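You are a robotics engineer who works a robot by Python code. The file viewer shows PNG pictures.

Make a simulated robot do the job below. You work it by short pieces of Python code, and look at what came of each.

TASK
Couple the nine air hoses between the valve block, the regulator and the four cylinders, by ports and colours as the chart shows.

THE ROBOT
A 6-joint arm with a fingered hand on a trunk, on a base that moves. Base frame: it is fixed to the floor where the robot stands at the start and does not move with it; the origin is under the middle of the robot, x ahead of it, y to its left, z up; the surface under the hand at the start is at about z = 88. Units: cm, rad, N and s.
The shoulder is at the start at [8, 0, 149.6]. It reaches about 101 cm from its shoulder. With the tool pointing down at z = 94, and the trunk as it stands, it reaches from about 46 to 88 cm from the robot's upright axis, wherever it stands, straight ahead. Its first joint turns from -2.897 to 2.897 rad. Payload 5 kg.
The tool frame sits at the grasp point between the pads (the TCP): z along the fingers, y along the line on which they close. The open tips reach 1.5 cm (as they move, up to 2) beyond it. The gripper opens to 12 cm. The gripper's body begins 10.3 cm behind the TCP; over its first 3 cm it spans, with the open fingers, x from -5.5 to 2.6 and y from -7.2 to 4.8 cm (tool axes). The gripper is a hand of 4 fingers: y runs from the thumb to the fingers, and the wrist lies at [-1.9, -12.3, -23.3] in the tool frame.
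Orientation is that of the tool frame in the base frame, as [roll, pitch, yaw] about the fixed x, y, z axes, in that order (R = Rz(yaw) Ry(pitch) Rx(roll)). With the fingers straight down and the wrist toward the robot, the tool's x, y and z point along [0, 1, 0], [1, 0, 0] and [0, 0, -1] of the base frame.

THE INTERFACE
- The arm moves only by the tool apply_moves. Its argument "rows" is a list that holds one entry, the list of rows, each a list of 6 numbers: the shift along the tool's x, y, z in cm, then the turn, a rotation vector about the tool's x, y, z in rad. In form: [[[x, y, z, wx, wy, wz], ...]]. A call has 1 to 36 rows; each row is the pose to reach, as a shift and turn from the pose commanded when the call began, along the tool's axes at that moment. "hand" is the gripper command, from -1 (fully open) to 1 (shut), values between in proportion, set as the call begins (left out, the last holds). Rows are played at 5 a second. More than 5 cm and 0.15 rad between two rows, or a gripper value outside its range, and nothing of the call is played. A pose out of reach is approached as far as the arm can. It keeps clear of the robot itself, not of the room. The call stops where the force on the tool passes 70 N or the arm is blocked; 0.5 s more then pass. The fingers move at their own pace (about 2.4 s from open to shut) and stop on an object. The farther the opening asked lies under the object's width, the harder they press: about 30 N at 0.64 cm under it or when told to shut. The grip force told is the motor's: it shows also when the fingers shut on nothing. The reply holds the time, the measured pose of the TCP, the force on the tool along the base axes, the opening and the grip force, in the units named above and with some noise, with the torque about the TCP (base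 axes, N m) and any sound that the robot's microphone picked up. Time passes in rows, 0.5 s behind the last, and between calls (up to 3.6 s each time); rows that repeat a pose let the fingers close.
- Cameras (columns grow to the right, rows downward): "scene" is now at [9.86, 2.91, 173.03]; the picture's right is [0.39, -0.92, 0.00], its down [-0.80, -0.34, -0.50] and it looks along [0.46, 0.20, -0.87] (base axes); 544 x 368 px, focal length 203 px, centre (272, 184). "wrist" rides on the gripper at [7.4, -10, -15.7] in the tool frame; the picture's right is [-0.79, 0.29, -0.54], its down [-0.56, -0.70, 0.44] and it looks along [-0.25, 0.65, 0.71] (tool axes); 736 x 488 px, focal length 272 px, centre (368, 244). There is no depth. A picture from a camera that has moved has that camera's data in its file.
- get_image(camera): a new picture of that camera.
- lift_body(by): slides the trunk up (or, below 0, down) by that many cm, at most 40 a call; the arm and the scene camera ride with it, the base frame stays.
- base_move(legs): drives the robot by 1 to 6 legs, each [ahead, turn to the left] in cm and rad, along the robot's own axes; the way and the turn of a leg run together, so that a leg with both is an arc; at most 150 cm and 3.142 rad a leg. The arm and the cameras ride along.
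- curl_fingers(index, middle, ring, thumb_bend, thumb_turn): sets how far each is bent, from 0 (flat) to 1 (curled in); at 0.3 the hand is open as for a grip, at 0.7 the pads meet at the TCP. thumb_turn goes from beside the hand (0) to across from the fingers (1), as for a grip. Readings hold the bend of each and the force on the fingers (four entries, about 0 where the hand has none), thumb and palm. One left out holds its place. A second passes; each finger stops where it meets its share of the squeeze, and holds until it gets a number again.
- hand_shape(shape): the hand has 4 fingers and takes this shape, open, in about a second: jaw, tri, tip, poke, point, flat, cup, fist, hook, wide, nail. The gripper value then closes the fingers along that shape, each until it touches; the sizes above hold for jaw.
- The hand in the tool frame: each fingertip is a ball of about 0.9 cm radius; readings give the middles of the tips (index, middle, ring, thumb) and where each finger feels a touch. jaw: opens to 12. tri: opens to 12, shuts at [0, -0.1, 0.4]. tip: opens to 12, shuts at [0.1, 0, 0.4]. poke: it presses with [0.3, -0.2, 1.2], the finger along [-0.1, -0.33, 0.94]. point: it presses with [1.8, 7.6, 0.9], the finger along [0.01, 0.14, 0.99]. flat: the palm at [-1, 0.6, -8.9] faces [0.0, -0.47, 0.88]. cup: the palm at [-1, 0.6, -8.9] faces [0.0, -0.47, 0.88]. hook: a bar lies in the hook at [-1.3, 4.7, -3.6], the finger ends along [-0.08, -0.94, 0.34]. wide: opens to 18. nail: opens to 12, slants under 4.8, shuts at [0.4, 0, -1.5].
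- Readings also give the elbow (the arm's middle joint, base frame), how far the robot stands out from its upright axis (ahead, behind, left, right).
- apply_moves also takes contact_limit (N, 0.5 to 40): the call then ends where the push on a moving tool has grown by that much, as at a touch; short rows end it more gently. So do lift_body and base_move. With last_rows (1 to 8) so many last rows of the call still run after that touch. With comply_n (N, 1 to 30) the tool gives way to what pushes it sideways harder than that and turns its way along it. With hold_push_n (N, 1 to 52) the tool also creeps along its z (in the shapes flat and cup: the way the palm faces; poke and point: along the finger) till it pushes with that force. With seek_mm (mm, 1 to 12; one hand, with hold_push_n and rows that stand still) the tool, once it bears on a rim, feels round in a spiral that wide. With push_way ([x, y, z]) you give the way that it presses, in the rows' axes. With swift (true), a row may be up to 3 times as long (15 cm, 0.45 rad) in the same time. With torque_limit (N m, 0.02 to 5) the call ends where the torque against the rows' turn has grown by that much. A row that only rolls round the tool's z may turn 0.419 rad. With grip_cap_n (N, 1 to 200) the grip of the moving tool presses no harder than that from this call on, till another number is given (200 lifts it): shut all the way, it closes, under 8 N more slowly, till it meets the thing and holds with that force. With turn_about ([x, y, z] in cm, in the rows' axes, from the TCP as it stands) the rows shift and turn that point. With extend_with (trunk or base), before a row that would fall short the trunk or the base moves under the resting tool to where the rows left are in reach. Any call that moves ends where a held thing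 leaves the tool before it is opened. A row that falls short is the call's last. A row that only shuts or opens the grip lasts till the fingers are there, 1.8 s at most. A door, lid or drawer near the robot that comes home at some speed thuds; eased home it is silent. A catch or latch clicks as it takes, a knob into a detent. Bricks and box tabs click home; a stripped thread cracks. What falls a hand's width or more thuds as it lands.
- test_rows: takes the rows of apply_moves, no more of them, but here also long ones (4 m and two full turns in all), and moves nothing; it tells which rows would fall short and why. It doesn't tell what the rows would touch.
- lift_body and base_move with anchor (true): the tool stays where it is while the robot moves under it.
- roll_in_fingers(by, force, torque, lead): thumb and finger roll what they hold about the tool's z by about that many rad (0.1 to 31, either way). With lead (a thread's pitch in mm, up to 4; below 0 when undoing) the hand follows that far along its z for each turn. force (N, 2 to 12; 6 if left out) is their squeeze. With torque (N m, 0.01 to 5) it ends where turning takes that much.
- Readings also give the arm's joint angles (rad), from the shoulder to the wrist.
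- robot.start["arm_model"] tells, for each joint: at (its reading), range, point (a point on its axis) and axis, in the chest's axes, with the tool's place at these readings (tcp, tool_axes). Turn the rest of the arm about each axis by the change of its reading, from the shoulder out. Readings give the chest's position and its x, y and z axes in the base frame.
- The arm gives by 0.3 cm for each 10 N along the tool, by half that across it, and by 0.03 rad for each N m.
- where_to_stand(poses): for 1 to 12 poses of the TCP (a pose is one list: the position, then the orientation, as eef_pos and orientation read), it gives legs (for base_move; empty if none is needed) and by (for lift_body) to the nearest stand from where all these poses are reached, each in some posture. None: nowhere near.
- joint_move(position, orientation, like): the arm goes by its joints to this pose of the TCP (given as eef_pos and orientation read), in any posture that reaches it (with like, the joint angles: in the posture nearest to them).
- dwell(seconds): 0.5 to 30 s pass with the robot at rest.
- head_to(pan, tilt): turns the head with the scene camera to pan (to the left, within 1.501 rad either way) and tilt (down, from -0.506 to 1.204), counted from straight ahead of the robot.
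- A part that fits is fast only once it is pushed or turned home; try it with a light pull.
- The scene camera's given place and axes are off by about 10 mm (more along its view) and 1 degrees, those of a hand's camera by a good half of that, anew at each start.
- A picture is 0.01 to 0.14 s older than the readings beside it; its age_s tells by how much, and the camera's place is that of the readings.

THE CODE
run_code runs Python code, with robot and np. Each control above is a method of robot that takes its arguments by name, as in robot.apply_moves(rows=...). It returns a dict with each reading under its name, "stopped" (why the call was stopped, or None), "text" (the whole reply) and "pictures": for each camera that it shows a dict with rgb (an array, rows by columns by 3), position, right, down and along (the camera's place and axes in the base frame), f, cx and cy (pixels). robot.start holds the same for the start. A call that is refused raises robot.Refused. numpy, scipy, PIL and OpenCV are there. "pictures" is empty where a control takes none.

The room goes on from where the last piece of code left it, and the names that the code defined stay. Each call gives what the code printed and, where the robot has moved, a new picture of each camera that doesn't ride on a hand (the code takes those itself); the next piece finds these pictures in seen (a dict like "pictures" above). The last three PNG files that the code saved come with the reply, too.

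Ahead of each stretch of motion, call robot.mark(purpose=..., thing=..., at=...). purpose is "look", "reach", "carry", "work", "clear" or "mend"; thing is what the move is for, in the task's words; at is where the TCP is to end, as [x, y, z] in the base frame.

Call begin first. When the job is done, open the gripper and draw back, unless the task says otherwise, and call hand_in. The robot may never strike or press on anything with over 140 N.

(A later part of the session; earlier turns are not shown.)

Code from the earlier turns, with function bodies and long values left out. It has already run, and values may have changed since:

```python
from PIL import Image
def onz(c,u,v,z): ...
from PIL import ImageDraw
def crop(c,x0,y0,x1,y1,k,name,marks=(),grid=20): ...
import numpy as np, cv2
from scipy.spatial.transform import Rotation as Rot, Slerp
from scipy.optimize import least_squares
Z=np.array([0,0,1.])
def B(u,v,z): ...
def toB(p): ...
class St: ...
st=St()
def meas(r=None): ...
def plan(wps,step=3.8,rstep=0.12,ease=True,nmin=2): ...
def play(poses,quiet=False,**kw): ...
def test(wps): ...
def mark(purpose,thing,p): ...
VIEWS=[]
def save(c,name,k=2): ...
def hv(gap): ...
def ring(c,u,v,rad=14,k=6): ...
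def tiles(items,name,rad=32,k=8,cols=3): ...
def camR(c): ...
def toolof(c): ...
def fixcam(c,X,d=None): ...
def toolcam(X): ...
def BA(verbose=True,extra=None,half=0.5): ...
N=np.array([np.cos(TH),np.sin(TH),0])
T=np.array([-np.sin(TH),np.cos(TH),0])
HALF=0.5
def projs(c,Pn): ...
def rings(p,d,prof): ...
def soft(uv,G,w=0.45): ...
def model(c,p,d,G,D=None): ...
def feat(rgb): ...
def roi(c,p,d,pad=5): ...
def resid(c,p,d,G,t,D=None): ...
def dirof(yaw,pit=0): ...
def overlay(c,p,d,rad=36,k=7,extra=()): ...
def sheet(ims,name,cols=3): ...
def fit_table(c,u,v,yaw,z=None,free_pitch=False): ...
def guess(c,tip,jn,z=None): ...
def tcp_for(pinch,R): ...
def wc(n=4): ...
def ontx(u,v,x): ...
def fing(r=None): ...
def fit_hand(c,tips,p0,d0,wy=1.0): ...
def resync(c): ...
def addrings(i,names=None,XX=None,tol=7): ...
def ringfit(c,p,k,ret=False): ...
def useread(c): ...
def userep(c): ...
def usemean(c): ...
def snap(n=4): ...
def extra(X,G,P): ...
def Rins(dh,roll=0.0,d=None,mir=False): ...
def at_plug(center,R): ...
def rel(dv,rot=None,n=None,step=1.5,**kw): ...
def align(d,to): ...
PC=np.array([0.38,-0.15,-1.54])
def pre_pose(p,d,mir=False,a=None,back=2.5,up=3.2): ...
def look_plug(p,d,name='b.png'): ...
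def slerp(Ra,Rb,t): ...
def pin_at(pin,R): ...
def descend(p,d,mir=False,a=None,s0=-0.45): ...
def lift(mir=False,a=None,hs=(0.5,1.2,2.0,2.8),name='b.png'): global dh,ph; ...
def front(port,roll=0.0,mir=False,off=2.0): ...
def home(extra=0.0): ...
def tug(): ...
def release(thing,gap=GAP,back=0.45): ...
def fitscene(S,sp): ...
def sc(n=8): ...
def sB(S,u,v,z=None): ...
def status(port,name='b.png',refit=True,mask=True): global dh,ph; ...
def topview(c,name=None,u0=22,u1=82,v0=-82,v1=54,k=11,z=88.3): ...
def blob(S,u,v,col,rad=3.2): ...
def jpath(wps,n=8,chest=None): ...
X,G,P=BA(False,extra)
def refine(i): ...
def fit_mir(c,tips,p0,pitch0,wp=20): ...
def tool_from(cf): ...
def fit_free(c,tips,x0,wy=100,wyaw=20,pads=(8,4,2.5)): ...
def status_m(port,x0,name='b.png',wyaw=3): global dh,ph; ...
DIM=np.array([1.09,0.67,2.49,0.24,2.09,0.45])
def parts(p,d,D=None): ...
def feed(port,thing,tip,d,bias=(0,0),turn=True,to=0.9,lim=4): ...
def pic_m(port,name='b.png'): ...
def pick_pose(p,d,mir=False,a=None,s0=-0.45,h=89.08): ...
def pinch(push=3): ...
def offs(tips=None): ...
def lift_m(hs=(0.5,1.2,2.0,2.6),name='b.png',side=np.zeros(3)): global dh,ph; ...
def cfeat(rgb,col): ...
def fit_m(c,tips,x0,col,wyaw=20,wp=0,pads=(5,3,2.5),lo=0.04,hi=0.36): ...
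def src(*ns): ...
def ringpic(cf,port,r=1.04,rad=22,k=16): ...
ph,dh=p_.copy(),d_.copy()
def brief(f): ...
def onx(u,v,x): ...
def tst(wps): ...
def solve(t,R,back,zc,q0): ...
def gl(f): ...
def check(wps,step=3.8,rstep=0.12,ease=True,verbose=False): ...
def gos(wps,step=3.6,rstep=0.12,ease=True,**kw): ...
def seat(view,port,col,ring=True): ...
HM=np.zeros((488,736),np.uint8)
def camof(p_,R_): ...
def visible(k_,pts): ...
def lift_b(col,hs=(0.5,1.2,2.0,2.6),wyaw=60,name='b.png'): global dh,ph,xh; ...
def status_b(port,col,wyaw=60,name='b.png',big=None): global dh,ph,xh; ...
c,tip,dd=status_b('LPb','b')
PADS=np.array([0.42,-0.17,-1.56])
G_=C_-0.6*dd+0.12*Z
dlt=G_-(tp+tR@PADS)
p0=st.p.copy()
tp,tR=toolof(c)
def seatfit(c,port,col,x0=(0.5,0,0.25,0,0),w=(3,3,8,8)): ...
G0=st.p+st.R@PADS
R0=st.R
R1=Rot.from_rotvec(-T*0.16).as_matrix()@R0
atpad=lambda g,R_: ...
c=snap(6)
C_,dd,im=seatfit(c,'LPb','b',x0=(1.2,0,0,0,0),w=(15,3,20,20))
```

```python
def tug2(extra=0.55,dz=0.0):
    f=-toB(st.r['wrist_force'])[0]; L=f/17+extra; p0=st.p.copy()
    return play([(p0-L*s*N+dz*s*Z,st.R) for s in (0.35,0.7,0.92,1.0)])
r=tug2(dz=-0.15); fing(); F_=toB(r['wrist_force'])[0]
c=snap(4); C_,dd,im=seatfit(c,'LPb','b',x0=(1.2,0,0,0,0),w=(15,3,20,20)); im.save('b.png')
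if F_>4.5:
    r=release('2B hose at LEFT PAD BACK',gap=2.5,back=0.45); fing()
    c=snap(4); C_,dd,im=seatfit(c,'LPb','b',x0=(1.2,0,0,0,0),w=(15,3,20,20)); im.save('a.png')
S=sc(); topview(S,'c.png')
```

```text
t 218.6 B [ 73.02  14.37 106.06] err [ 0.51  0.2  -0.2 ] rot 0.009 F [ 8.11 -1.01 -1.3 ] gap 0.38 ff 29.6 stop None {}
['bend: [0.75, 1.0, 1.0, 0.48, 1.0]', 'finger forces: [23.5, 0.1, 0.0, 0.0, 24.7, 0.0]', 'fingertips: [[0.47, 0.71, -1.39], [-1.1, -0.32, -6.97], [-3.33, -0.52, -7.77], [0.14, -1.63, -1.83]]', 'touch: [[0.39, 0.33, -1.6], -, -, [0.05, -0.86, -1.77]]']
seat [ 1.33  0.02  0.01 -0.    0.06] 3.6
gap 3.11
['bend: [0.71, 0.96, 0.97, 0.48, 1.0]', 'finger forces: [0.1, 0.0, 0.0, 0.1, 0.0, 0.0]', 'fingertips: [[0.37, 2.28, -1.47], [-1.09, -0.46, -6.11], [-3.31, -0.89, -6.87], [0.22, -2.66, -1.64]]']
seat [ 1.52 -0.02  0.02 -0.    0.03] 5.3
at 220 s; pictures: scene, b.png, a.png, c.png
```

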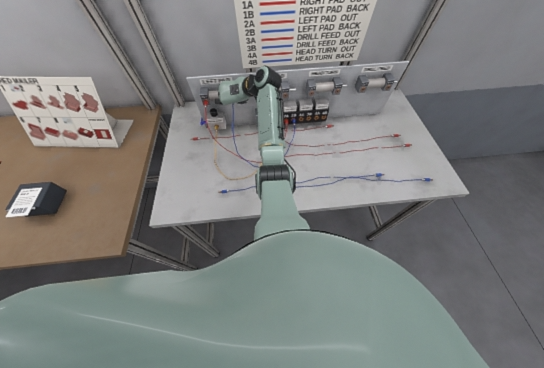

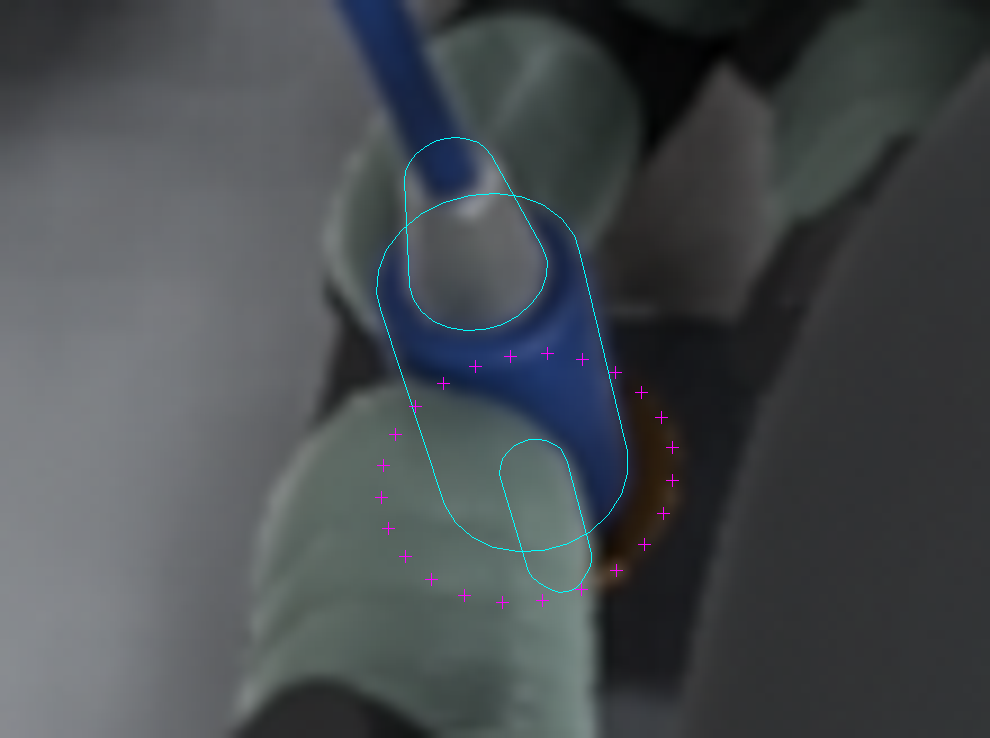

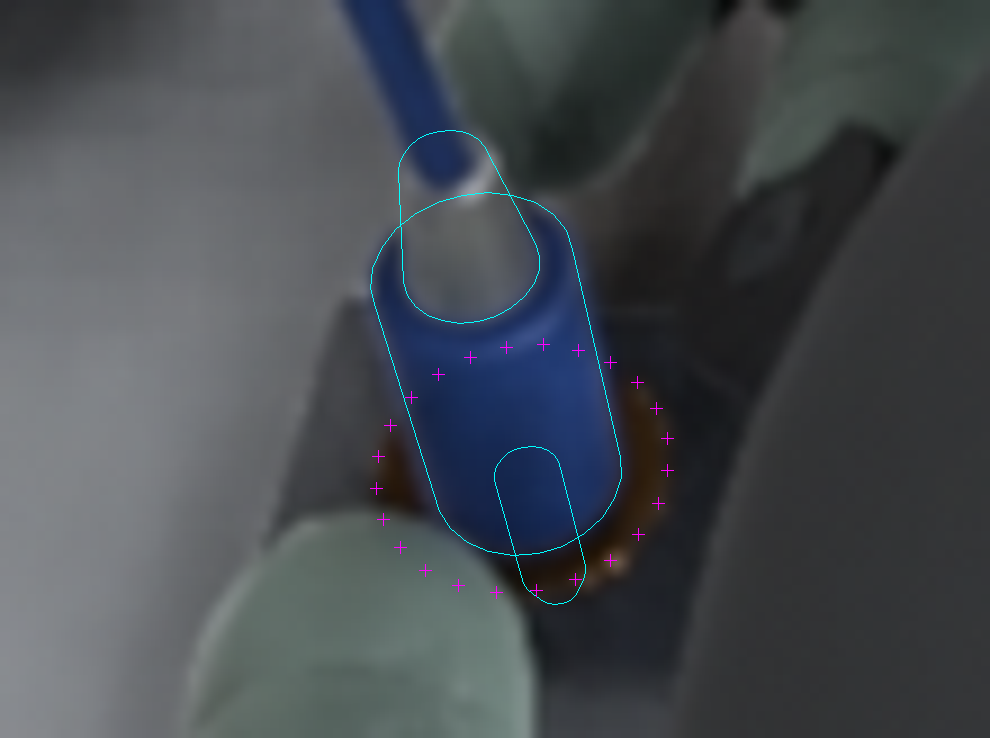

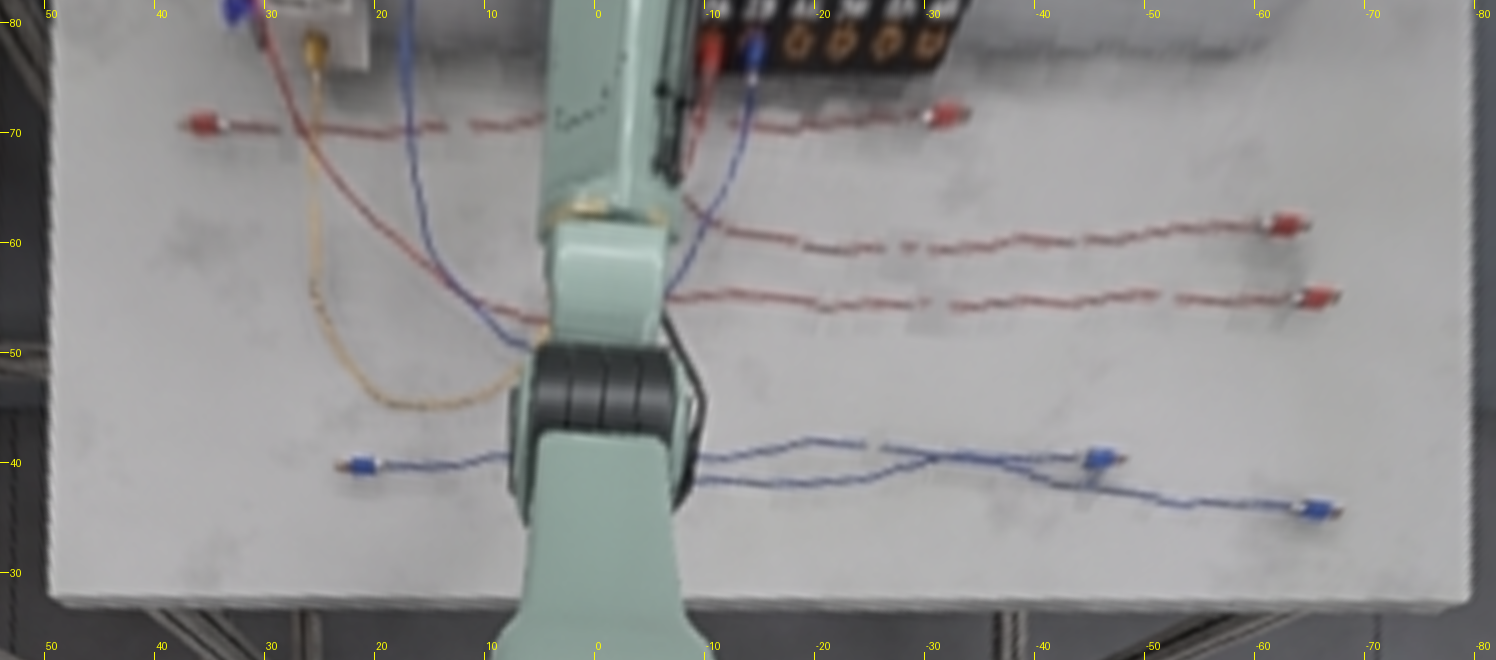

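```python
def closeups(q,name,half=6,n=8,size=480,first=0):
    L=[]
    for i,v in enumerate(VIEWS):
        if i<first: continue
        cf_=fixcam(v,X); z=(q-cf_['position'])@cf_['along']
        if z<3: continue
        uv=projs(cf_,[q])[0]
        if 10<uv[0]<726 and 10<uv[1]<478 and not HM[int(uv[1]),int(uv[0])]: L.append((z,i,uv))
    L.sort(key=lambda a:a[0]); ims=[]
    for z,i,uv in L[:n]:
        rad=int(np.clip(272*half/z,14,90)); x0,y0=int(uv[0])-rad,int(uv[1])-rad
        im=Image.fromarray(VIEWS[i]['rgb']).crop((x0,y0,x0+2*rad,y0+2*rad)).resize((size,size),Image.BICUBIC); ImageDraw.Draw(im).text((4,4),'%d %.0f'%(i,z),fill=(255,0,0)); ims.append(im)
    W=Image.new('RGB',(size*3,size*((len(ims)+2)//3)))
    for j,im in enumerate(ims): W.paste(im,(size*(j%3),size*(j//3)))
    W.save(name)
closeups(B(40,-33,88.4),'a.png',half=4.5,n=6)
```

```text
at 220 s; pictures: a.png
```

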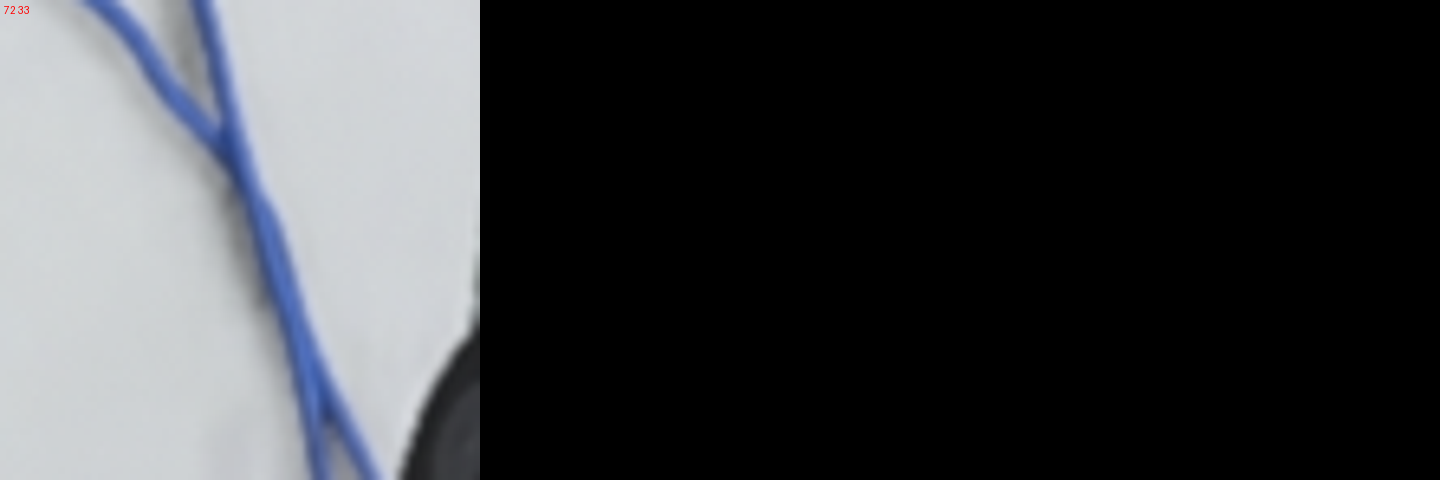

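```python
cw=fixcam(VIEWS[73],X); p,d,xx,co=fit_table(cw,43.2,1.4,1.45); print(xx,co)
pp,Rp=pre_pose(p,d); R0=st.R
mark('reach','blue hose for 1B',pick_pose(p,d)[0])
wps=[(st.p-1.0*N+2.8*Z,R0),(st.p-7*N+6*Z-1*T,slerp(R0,Rp,0.1)),(B(51,4,106),slerp(R0,Rp,0.7)),(pp+3*Z,Rp),(pp,Rp)]
r=gos(wps)
c,p,d=look_plug(p,d); save(c,'a.png',2)
```

```text
[43.13  1.22  1.28 -0.  ] 9.886044909931057
rows 22 qmin [-0.45 -0.03  1.18  0.5  -1.55 -1.82] qmax [-0.11  0.8   2.16  0.81 -1.35  0.16] err 0.0 elbow zmin 99 umax 26
t 224.8 B [42.6  -1.19 90.62] err [ 0.04  0.02 -0.14] rot 0.007 F [ 0.37 -0.77  0.3 ] gap 2.57 ff 0.0 stop None {}
plug [43.13  1.23  1.3   0.  ] cost 3.8 moved [0. 0. 0.]
at 225 s; pictures: scene, b.png, a.png
```

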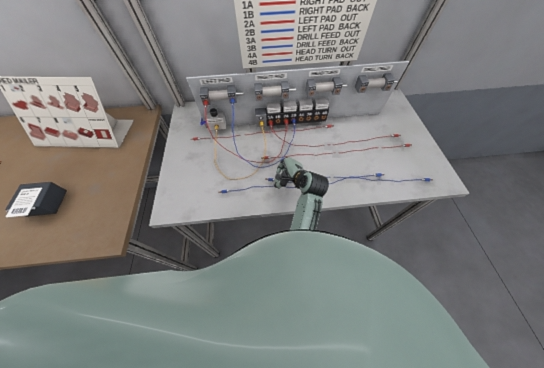

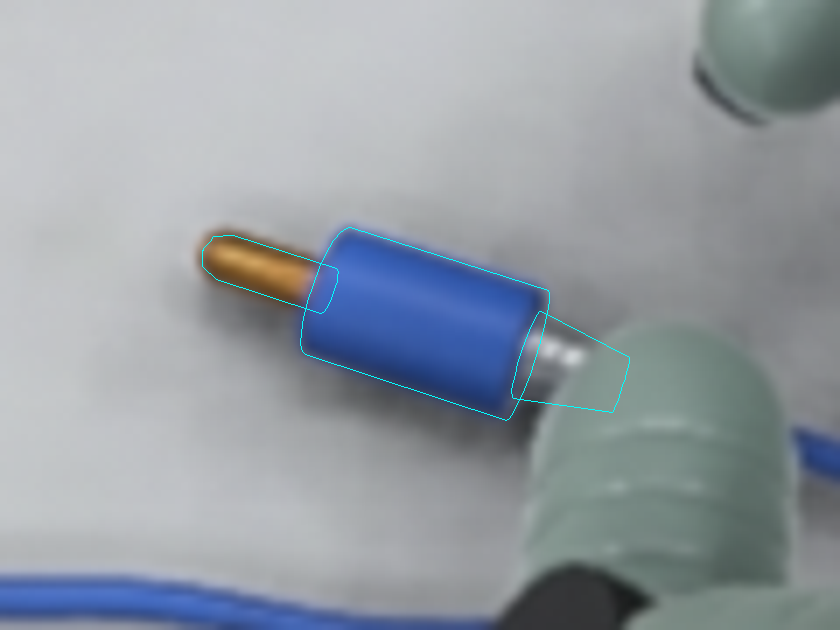

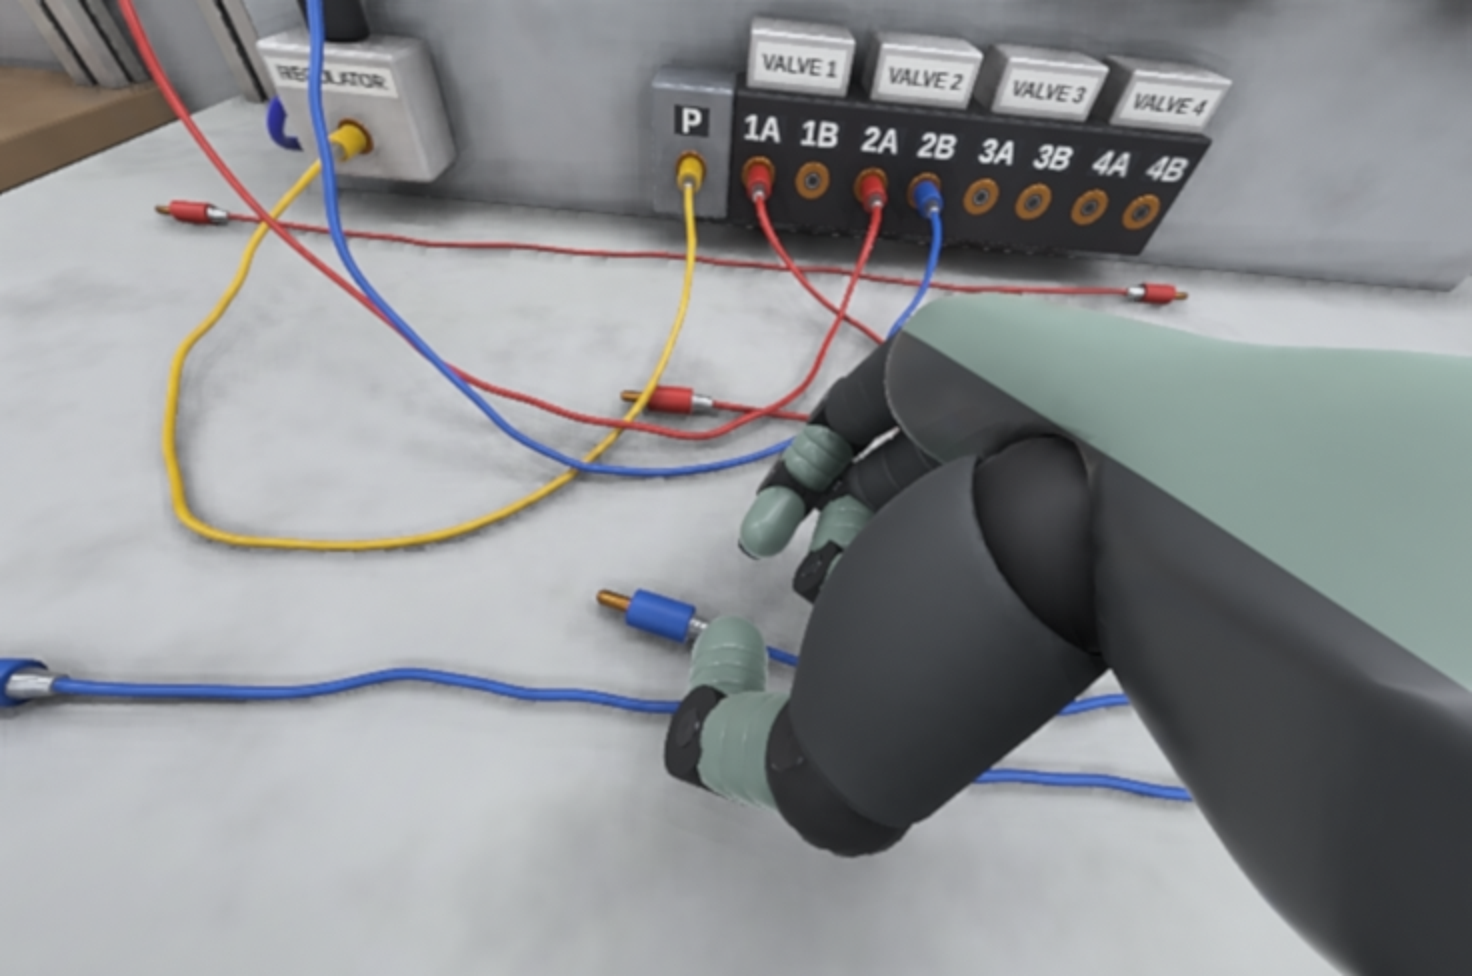

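```python
cf=c if 'fixed' in c else c
print([toB(onz(cf,u_+HALF,v_+HALF,88.22)).round(2) for u_,v_ in [(300,348.5),(330,353),(495,388)]])
def descend2(p,d,mir=False,a=None,s0=-0.45,gap=None,side=0.0,h=89.0):
    n_=np.cross(Z,d); t,R=pick_pose(p+side*n_,d,mir,a,s0,h=h); st.p,st.R=meas()
    ps=plan([(t+0.9*Z-0.15*d,R),(t+0.3*Z,R)],step=1.3,ease=False)+[(t+0.1*Z,R),(t,R)]
    r=play(ps,**({} if gap is None else {'hand':hv(gap)})); fing(); pm,Rm=meas(); e=pm+Rm@PC-p
    print('pinch vs plug: along %.2f left %.2f z %.2f'%(e@d,e@n_,(pm+Rm@PC)[2])); return r
r=descend2(p,d,s0=-0.62,gap=2.1,side=-0.05); c=snap(); crop(c,300,240,440,380,7,'a.png')
```

```text
[array([40.29,  2.91, 88.22]), array([40.1 ,  0.92, 88.22]), array([38.47, -9.69, 88.22])]
t 226.3 B [43.22  1.06 87.39] err [-0.06  0.05 -0.09] rot 0.001 F [0.91 0.41 0.9 ] gap 2.07 ff 0.0 stop None {}
['bend: [0.72, 0.93, 0.95, 0.48, 1.0]', 'finger forces: [0.5, 0.0, 0.0, 0.0, 0.0, 0.0]', 'fingertips: [[0.43, 1.93, -1.48], [-1.13, -0.32, -5.56], [-3.34, -0.79, -6.58], [0.35, -2.06, -1.67]]', 'touch: [[-0.27, 1.86, -0.68], -, -, -]']
pinch vs plug: along -0.59 left 0.02 z 88.91
at 226 s; pictures: scene, a.png
```

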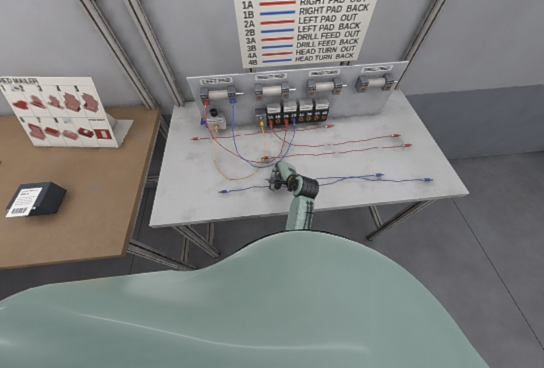

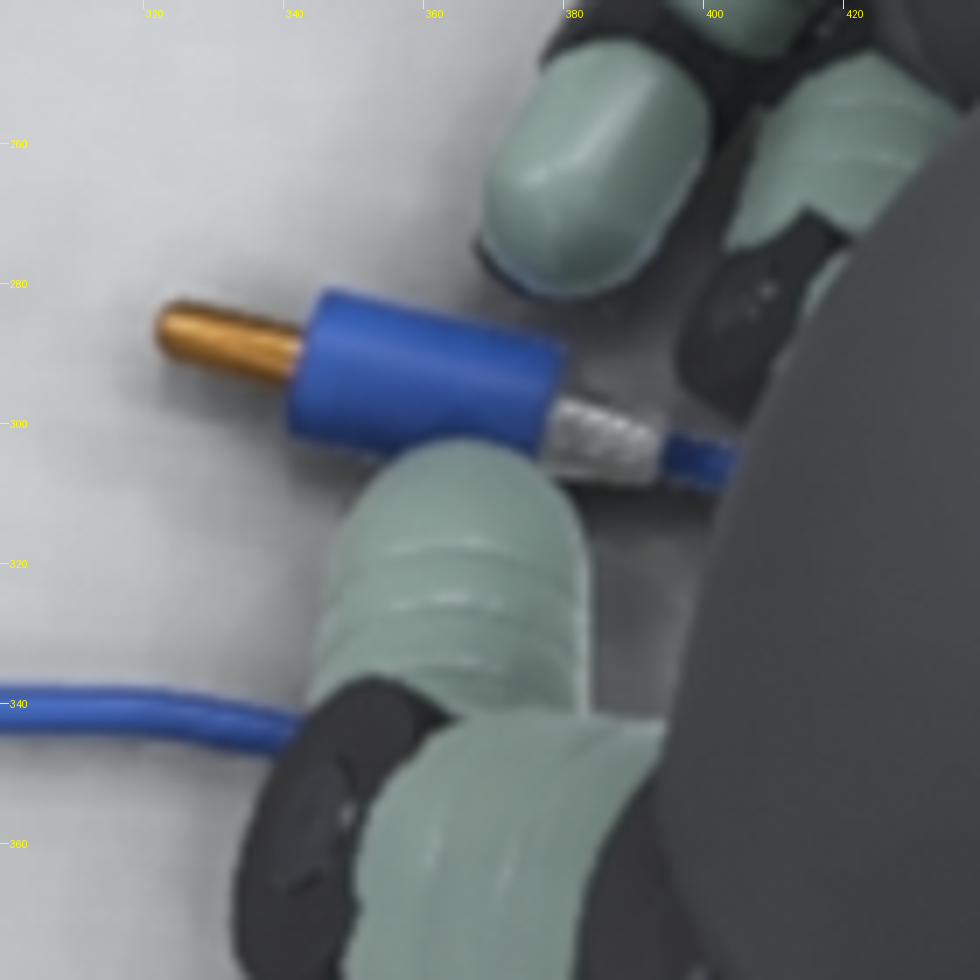

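```python
r=pinch(3); c=lift(); offs()
```

```text
t 228.0 B [43.18  1.08 87.36] err [0. 0. 0.] rot 0.000 F [-0.4  0.1  2.4] gap 0.79 ff 4.9 stop None {}
['bend: [0.74, 0.98, 0.99, 0.48, 1.0]', 'finger forces: [3.5, 0.0, 0.1, 0.0, 4.4, 0.0]', 'fingertips: [[0.54, 1.09, -1.48], [-1.2, -0.39, -6.5], [-3.27, -0.7, -7.25], [0.41, -1.66, -1.68]]', 'touch: [[0.44, 0.52, -1.29], -, -, [0.2, -1.02, -1.29]]']
tips z [88.91, 89.02]
t 229.2 B [43.4   0.94 90.1 ] err [ 0.22 -0.14 -0.06] rot 0.002 F [ 0.34 -0.42  0.  ] gap 0.53 ff 6.4 stop None {}
['bend: [0.74, 1.0, 1.0, 0.48, 1.0]', 'finger forces: [6.4, 0.0, 0.0, 0.0, 6.4, 0.1]', 'fingertips: [[0.5, 1.06, -1.4], [-1.24, -0.18, -6.85], [-3.3, -0.58, -7.82], [0.26, -1.62, -1.58]]', 'touch: [[0.36, 0.57, -1.28], -, -, [0.24, -0.93, -1.3]]']
hand [ 0.83 -0.23 -0.74  0.56 -0.11] 10.6 s0 -0.81
plug ahead of pads 0.77 below 0.39
at 229 s; pictures: scene, b.png
```

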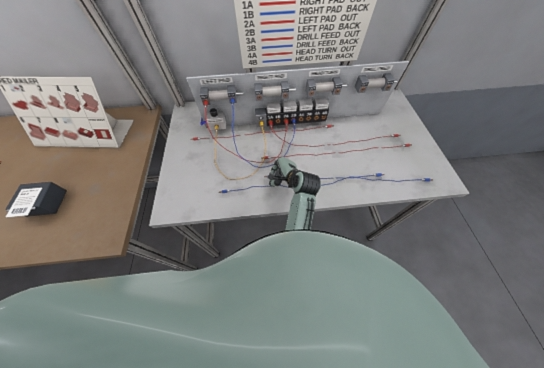

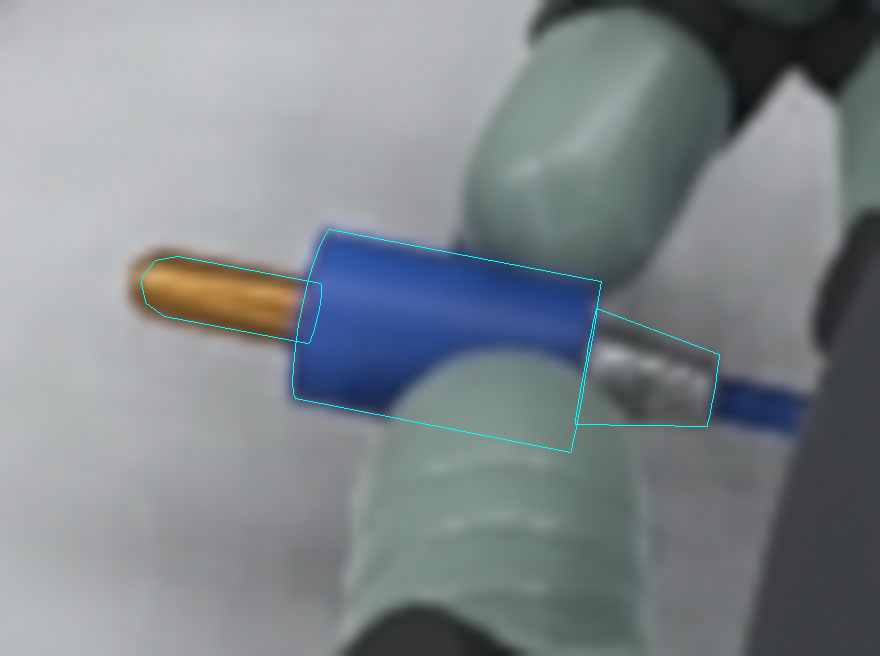

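```python
def capsules(tips=None):
    t=np.array(st.r['fingertips'] if tips is None else tips); ot=(t[3,1]+1.62); oi=t[0,1]-1.06
    ch_={'th':[(t[3],1.03),(np.array([0.2,-4.3+1.1*ot,-2.6]),1.2),(np.array([0.3,-5.6,-6.7]),1.3)],
        'ix':[(t[0],0.9),(np.array([0.6,3.1+0.75*oi,-1.9-0.3*oi]),1.0),(np.array([0.8,4.4+0.45*oi,-4.2-0.4*oi]),1.05)],
        'md':[(np.array([-1.2,0.75,-3.5]),1.0),(np.array([-1.4,4.6,-2.5]),1.05)]}
    o={}
    for n_,L in ch_.items():
        o[n_]=np.array([np.r_[a[0]+(b[0]-a[0])*s,a[1]+(b[1]-a[1])*s] for a,b in zip(L[:-1],L[1:]) for s in np.linspace(0,1,12)])
    return o
def clear_(p_,R_,ports,tips=None):
    o={}
    for n_,C in capsules(tips).items():
        W=p_+C[:,:3]@R_.T; best=9
        for q_ in ports:
            ax=-(W-P[q_])@N; rad=np.linalg.norm((W-P[q_])+ax[:,None]*N,axis=1)
            for a0,a1,r_ in ((0.2,2.4,0.67),(2.4,2.9,0.43),(2.9,3.4,0.36)):
                da=np.maximum(np.maximum(a0-ax,ax-a1),0); dr=np.maximum(rad-r_,0); best=min(best,(np.hypot(da,dr)-C[:,3]).min())
        o[n_]=round(float(best),2)
    return o
def ins_pose(port,depth,roll,pitch=0.0,yaw=0.0):
    d_=N*np.cos(pitch)-Z*np.sin(pitch)+yaw*T; d_/=np.linalg.norm(d_); R_=Rins(dh,roll,d=d_); return at_plug(P[port]+(depth-DIM[2])*d_,R_)
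for roll in (0,0.04,0.08):
    for pitch in (0,0.08,0.15):
        print(roll,pitch,[tuple(clear_(*ins_pose('1B',dp,roll,pitch),['1A','2A']).values()) for dp in (0,0.5,1.2)])
```

```text
0 0 [(-0.5, -0.21, 1.39), (-0.57, -0.28, 0.89), (-0.81, -0.56, 0.19)]
0 0.08 [(-0.24, -0.0, 1.39), (-0.42, -0.1, 0.9), (-0.64, -0.41, 0.22)]
0 0.15 [(-0.02, 0.2, 1.44), (-0.31, 0.02, 0.95), (-0.5, -0.27, 0.3)]
0.04 0 [(-0.36, -0.32, 1.39), (-0.43, -0.38, 0.89), (-0.67, -0.68, 0.19)]
0.04 0.08 [(-0.1, -0.12, 1.38), (-0.31, -0.22, 0.88), (-0.51, -0.54, 0.19)]
0.04 0.15 [(0.1, 0.08, 1.41), (-0.19, -0.06, 0.92), (-0.37, -0.4, 0.24)]
0.08 0 [(-0.23, -0.42, 1.39), (-0.32, -0.49, 0.89), (-0.54, -0.79, 0.19)]
0.08 0.08 [(0.03, -0.24, 1.37), (-0.21, -0.34, 0.87), (-0.37, -0.65, 0.17)]
0.08 0.15 [(0.22, -0.05, 1.39), (-0.08, -0.18, 0.89), (-0.23, -0.52, 0.2)]
at 229 s; pictures: none, as the robot has not moved
```

```python
st.p,st.R=meas(); R0=st.R
dh_=dh.copy(); dh[1]=-0.06; dh/=np.linalg.norm(dh)
pf,Rf=ins_pose('1B',-2.0,0.045,0.12); pf=pf+0.3*Z
wps=[at_plug(B(46,0.5,97),slerp(R0,Rf,0.2)),at_plug(B(55,-3,101),slerp(R0,Rf,0.7)),at_plug(B(63,-5.4,98),Rf),(pf-1.5*N+0.6*Z,Rf),(pf,Rf)]
mark('carry','blue hose to 1B',pf)
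r=gos(wps); fing()
c,tip,dd=status('1B'); offs(); save(c,'a.png',2)
```

```text
rows 16 qmin [-0.57 -0.02  1.1  -0.66 -1.64  0.22] qmax [-0.18  0.68  2.15  0.43 -1.33  1.82] err 0.0 elbow zmin 99 umax 23
t 232.9 B [67.97 -5.77 93.13] err [-0.08 -0.18 -0.16] rot 0.003 F [ 0.78 -0.65 -0.1 ] gap 0.51 ff 6.5 stop None {}
['bend: [0.75, 1.0, 1.0, 0.48, 1.0]', 'finger forces: [10.1, 0.1, 0.1, 0.0, 10.1, 0.0]', 'fingertips: [[0.51, 1.04, -1.38], [-1.24, -0.18, -6.85], [-3.3, -0.58, -7.82], [0.26, -1.62, -1.58]]', 'touch: [[0.31, 0.43, -1.29], -, -, [0.42, -0.88, -1.25]]']
hand [ 0.84 -0.24 -0.81  0.54 -0.12] 18.0
ring [-0.19 -0.17  0.5   1.13] rms 0.10 px [ 1.35 -1.05]
tip-port [-2.09  0.03  0.47] dir [ 0.99  0.05 -0.1 ]
plug ahead of pads 0.73 below 0.34
at 233 s; pictures: scene, b.png, a.png
```

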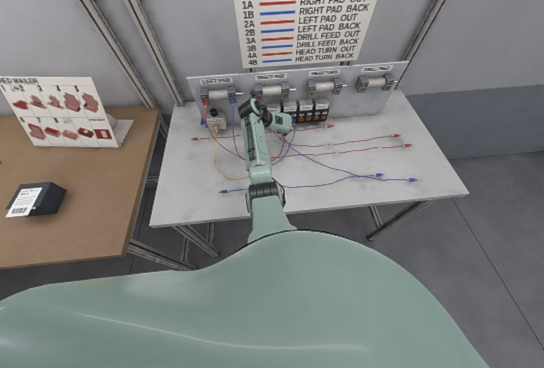

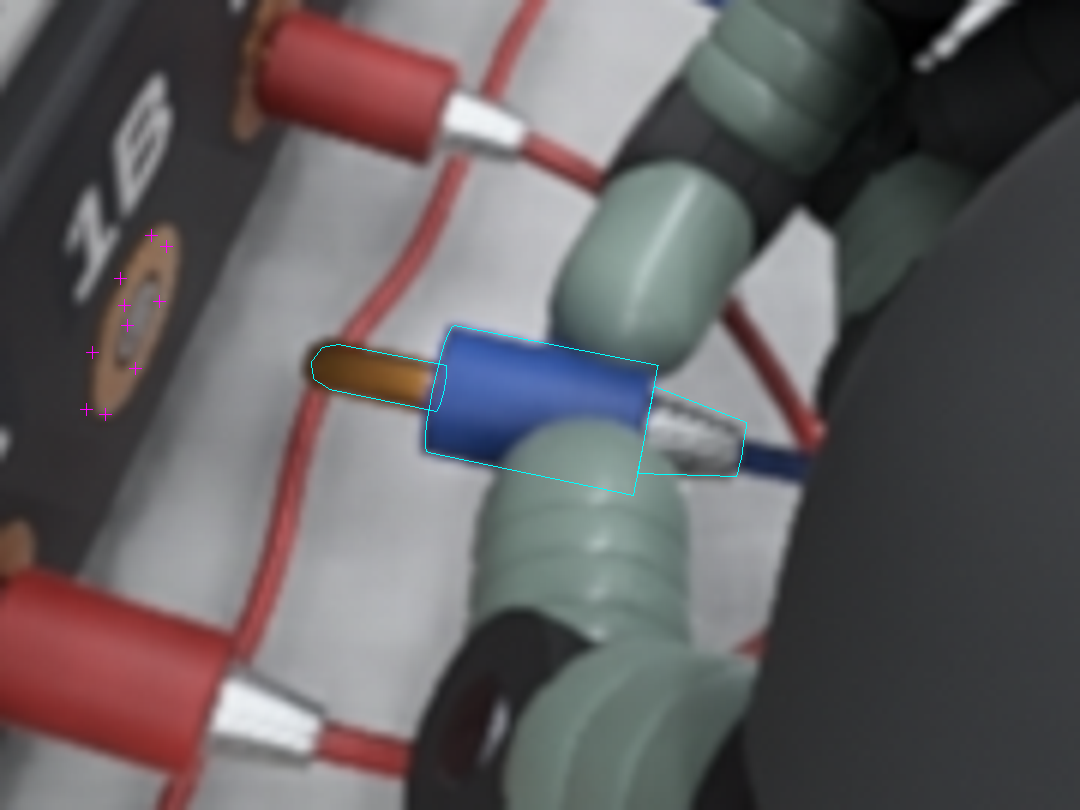

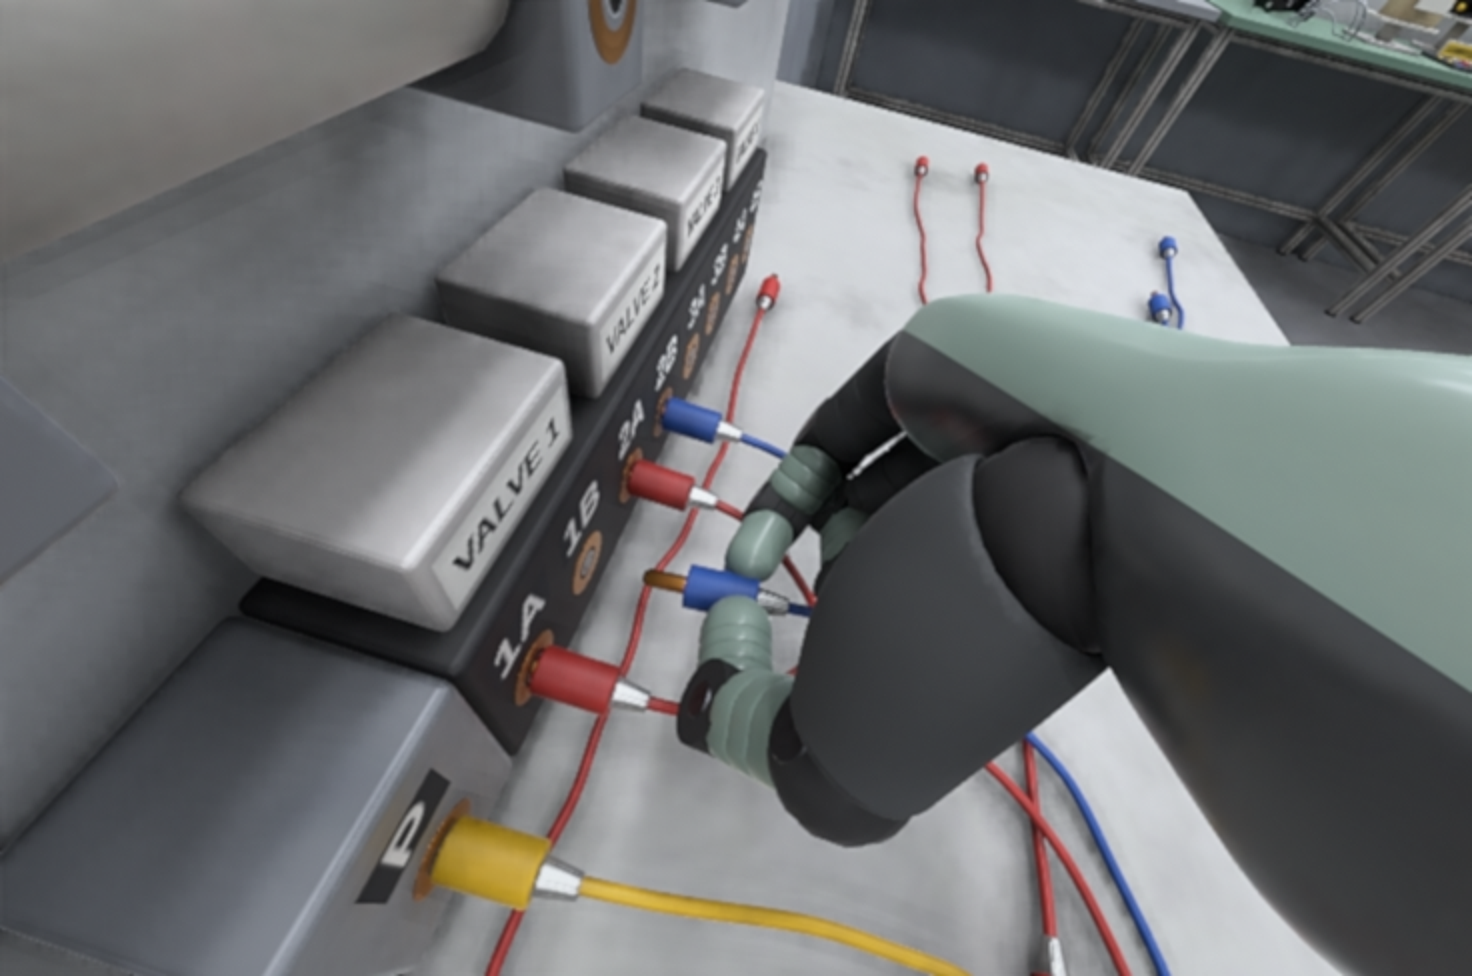

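```python
def feed2(port,thing,tip,d,dwant,bias=(0,0),to=0.7,lim=3.5):
    st.p,st.R=meas(); R=align(d,dwant)@st.R; t0=st.p+st.R@(ph+dh*DIM[2]); off=t0-tip   # reading frame minus picture frame
    e=(tip-P[port])@N; base=P[port]+off+bias[0]*T+bias[1]*Z-R@(ph+dh*DIM[2]); sl=-dwant[2]
    mark('work',thing,base+1.4*N)
    ss=[s for s in (-1.5,-1.0,-0.55) if s>e+0.3]+[s for s in (-0.3,-0.05,0.15,0.35,0.55,0.7,0.9) if s<=to+1e-6]
    r=play([(base+s*N+sl*max(-0.2-s,-0.3)*Z*(1 if s<-0.2 else 0.3),R) for s in ss],contact_limit=lim)
    depth=(meas()[0]-base)@N; print('depth %.2f'%depth); st.base=base; return depth
dw=N*np.cos(0.15)-Z*np.sin(0.15)+0.015*T; dw/=np.linalg.norm(dw)
dep=feed2('1B','blue hose into 1B',tip,dd,dw,bias=(-0.10,-0.02)); fing()
c,tip,dd=status('1B'); offs(); print(clear_(*toolof(c),['1A','2A']))
```

```text
t 235.7 B [70.35 -5.65 92.91] err [0. 0. 0.] rot 0.000 F [-2.23  0.3  -0.7 ] gap 0.56 ff 11.0 stop stopped in row 9: the force on the tool changed by as much as was asked; the commanded pose now lies on the row's line, as far along as the tool got {}
depth 0.34
['bend: [0.74, 1.0, 1.0, 0.48, 1.0]', 'finger forces: [9.6, 0.0, 0.0, 0.0, 9.4, 0.0]', 'fingertips: [[0.54, 1.08, -1.42], [-1.24, -0.18, -6.85], [-3.3, -0.58, -7.82], [0.33, -1.52, -1.65]]', 'touch: [[0.3, 0.52, -1.1], -, -, [0.49, -0.74, -1.13]]']
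hand [ 0.74 -0.17 -0.69  0.54 -0.11] 14.3
ring [ 0.01 -0.31 -0.    0.81] rms 0.28 px [-0.46  2.28]
tip-port [ 0.24 -0.09 -0.08] dir [ 0.99  0.01 -0.15]
plug ahead of pads 0.69 below 0.57
{'th': 0.07, 'ix': 0.01, 'md': 1.07}
at 236 s; pictures: scene, b.png
```

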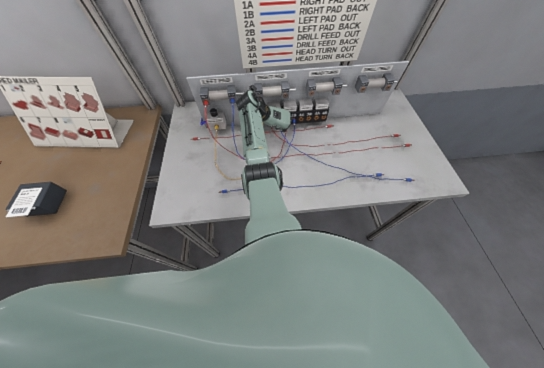

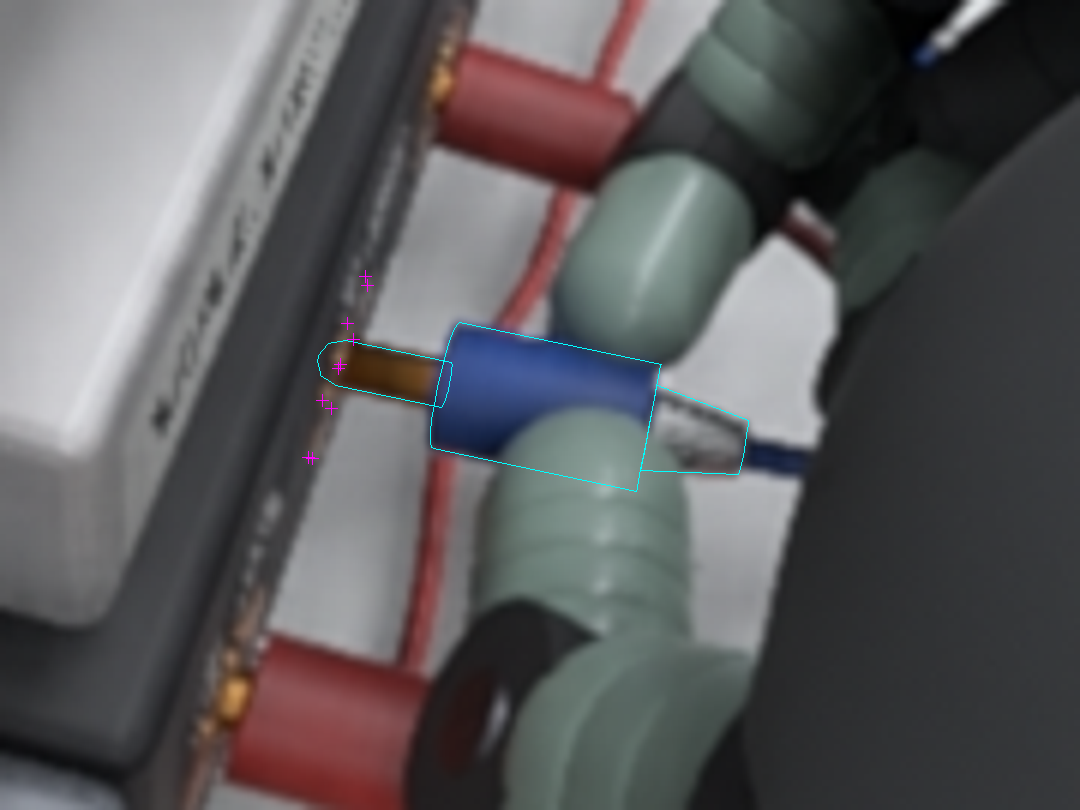

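```python
cf=fixcam(c,X); print('cam',toB(cf['position']),'moment',toB(st.r['moment']),'force',toB(st.r['wrist_force'])); save(c,'a.png',2)
print([ (i,toB(fixcam(VIEWS[i],X)['position']).round(1).tolist()) for i in (20,26,30,67,68,71)])
```

```text
cam [ 71.91   2.7  109.13] moment [ 0.01 -0.02  0.03] force [-2.23  0.3  -0.7 ]
[(20, [71.3, -0.3, 108.4]), (26, [71.0, 7.0, 108.5]), (30, [71.0, 28.1, 110.2]), (67, [69.7, -8.9, 110.2]), (68, [70.3, -8.8, 110.1]), (71, [71.0, -8.9, 110.3])]
at 236 s; pictures: a.png
```

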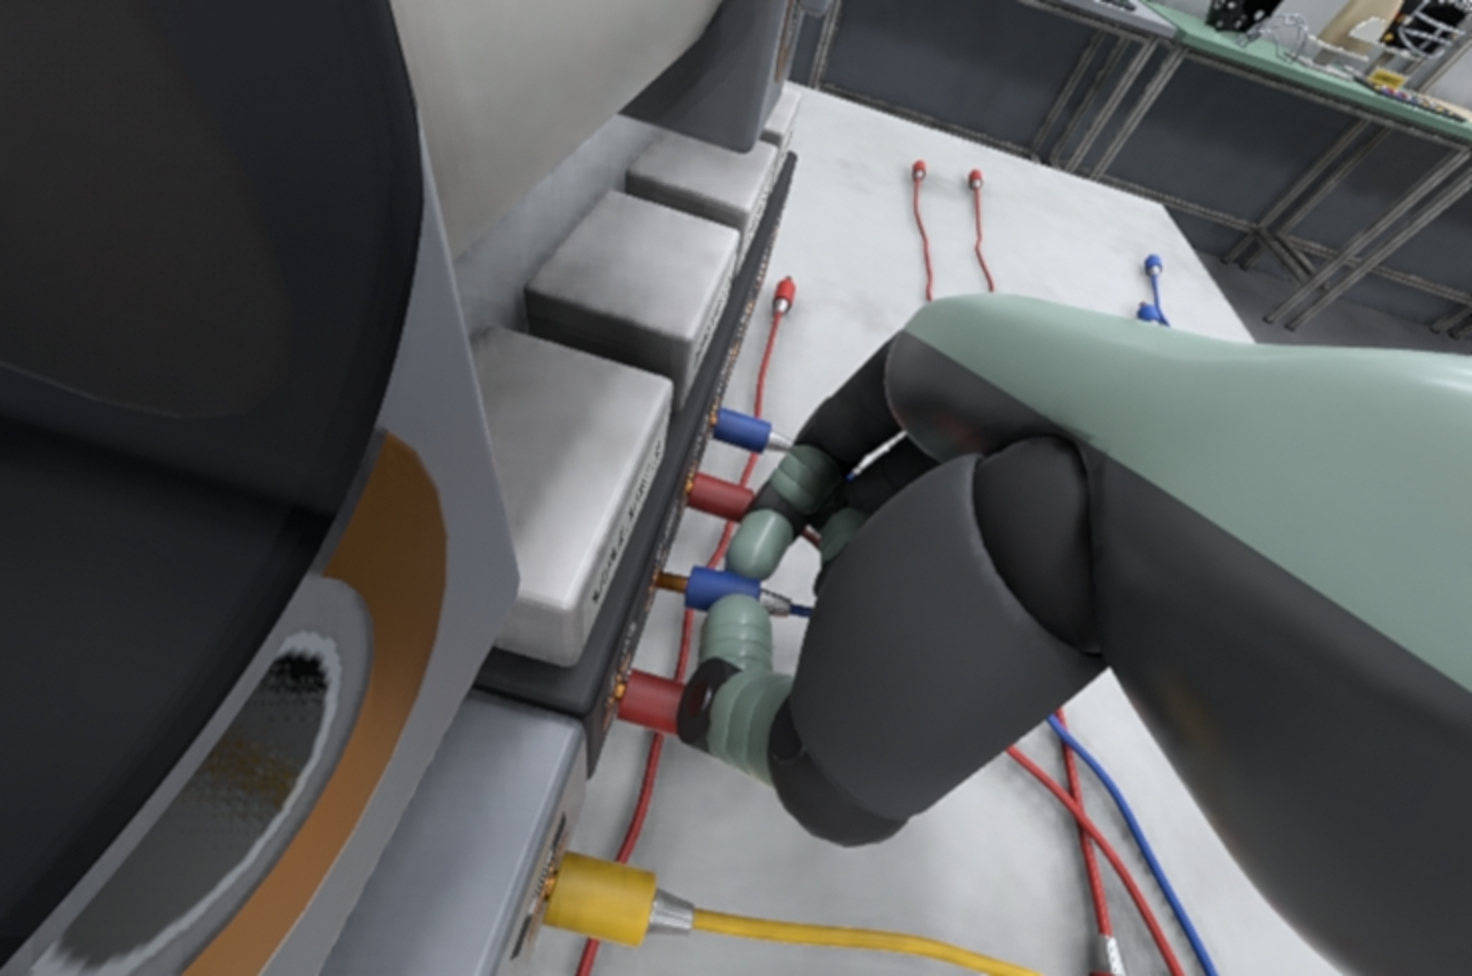

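```python
st.p,st.R=meas(); G0=st.p+st.R@PADS; R0=st.R; R1=Rot.from_rotvec(-T*0.07).as_matrix()@R0
r=play([atpad(G0+s*0.6*N-0.08*s*Z,slerp(R0,R1,s)) for s in (0.25,0.5,0.75,1.0)],hand=1,grip_cap_n=18); fing()
c,tip,dd=status('1B'); offs(); print(clear_(*toolof(c),['1A','2A']),'cam',toB(fixcam(c,X)['position']),'moment',toB(st.r['moment']))
```

```text
t 236.6 B [70.82 -5.63 92.83] err [-0.25  0.02 -0.02] rot 0.005 F [-8.55  1.03 -0.1 ] gap 0.51 ff 18.3 stop None {}
['bend: [0.74, 1.0, 1.0, 0.48, 1.0]', 'finger forces: [17.0, 0.2, 0.0, 0.0, 14.3, 0.1]', 'fingertips: [[0.54, 1.08, -1.42], [-1.24, -0.18, -6.85], [-3.3, -0.58, -7.82], [0.06, -1.5, -1.62]]', 'touch: [[0.3, 0.62, -1.03], -, -, [0.3, -0.82, -1.02]]']
hand [ 0.59 -0.16 -0.77  0.56 -0.12] 13.0
ring [ 0.27  0.31 -0.    1.  ] rms 0.43 px [-0.99  1.3 ]
tip-port [ 0.43 -0.02 -0.05] dir [ 0.99  0.02 -0.11]
plug ahead of pads 0.63 below 0.48
{'th': -0.18, 'ix': -0.22, 'md': 0.7} cam [ 71.31   2.75 109.08] moment [-0.03 -0.08  0.01]
at 237 s; pictures: scene, b.png
```

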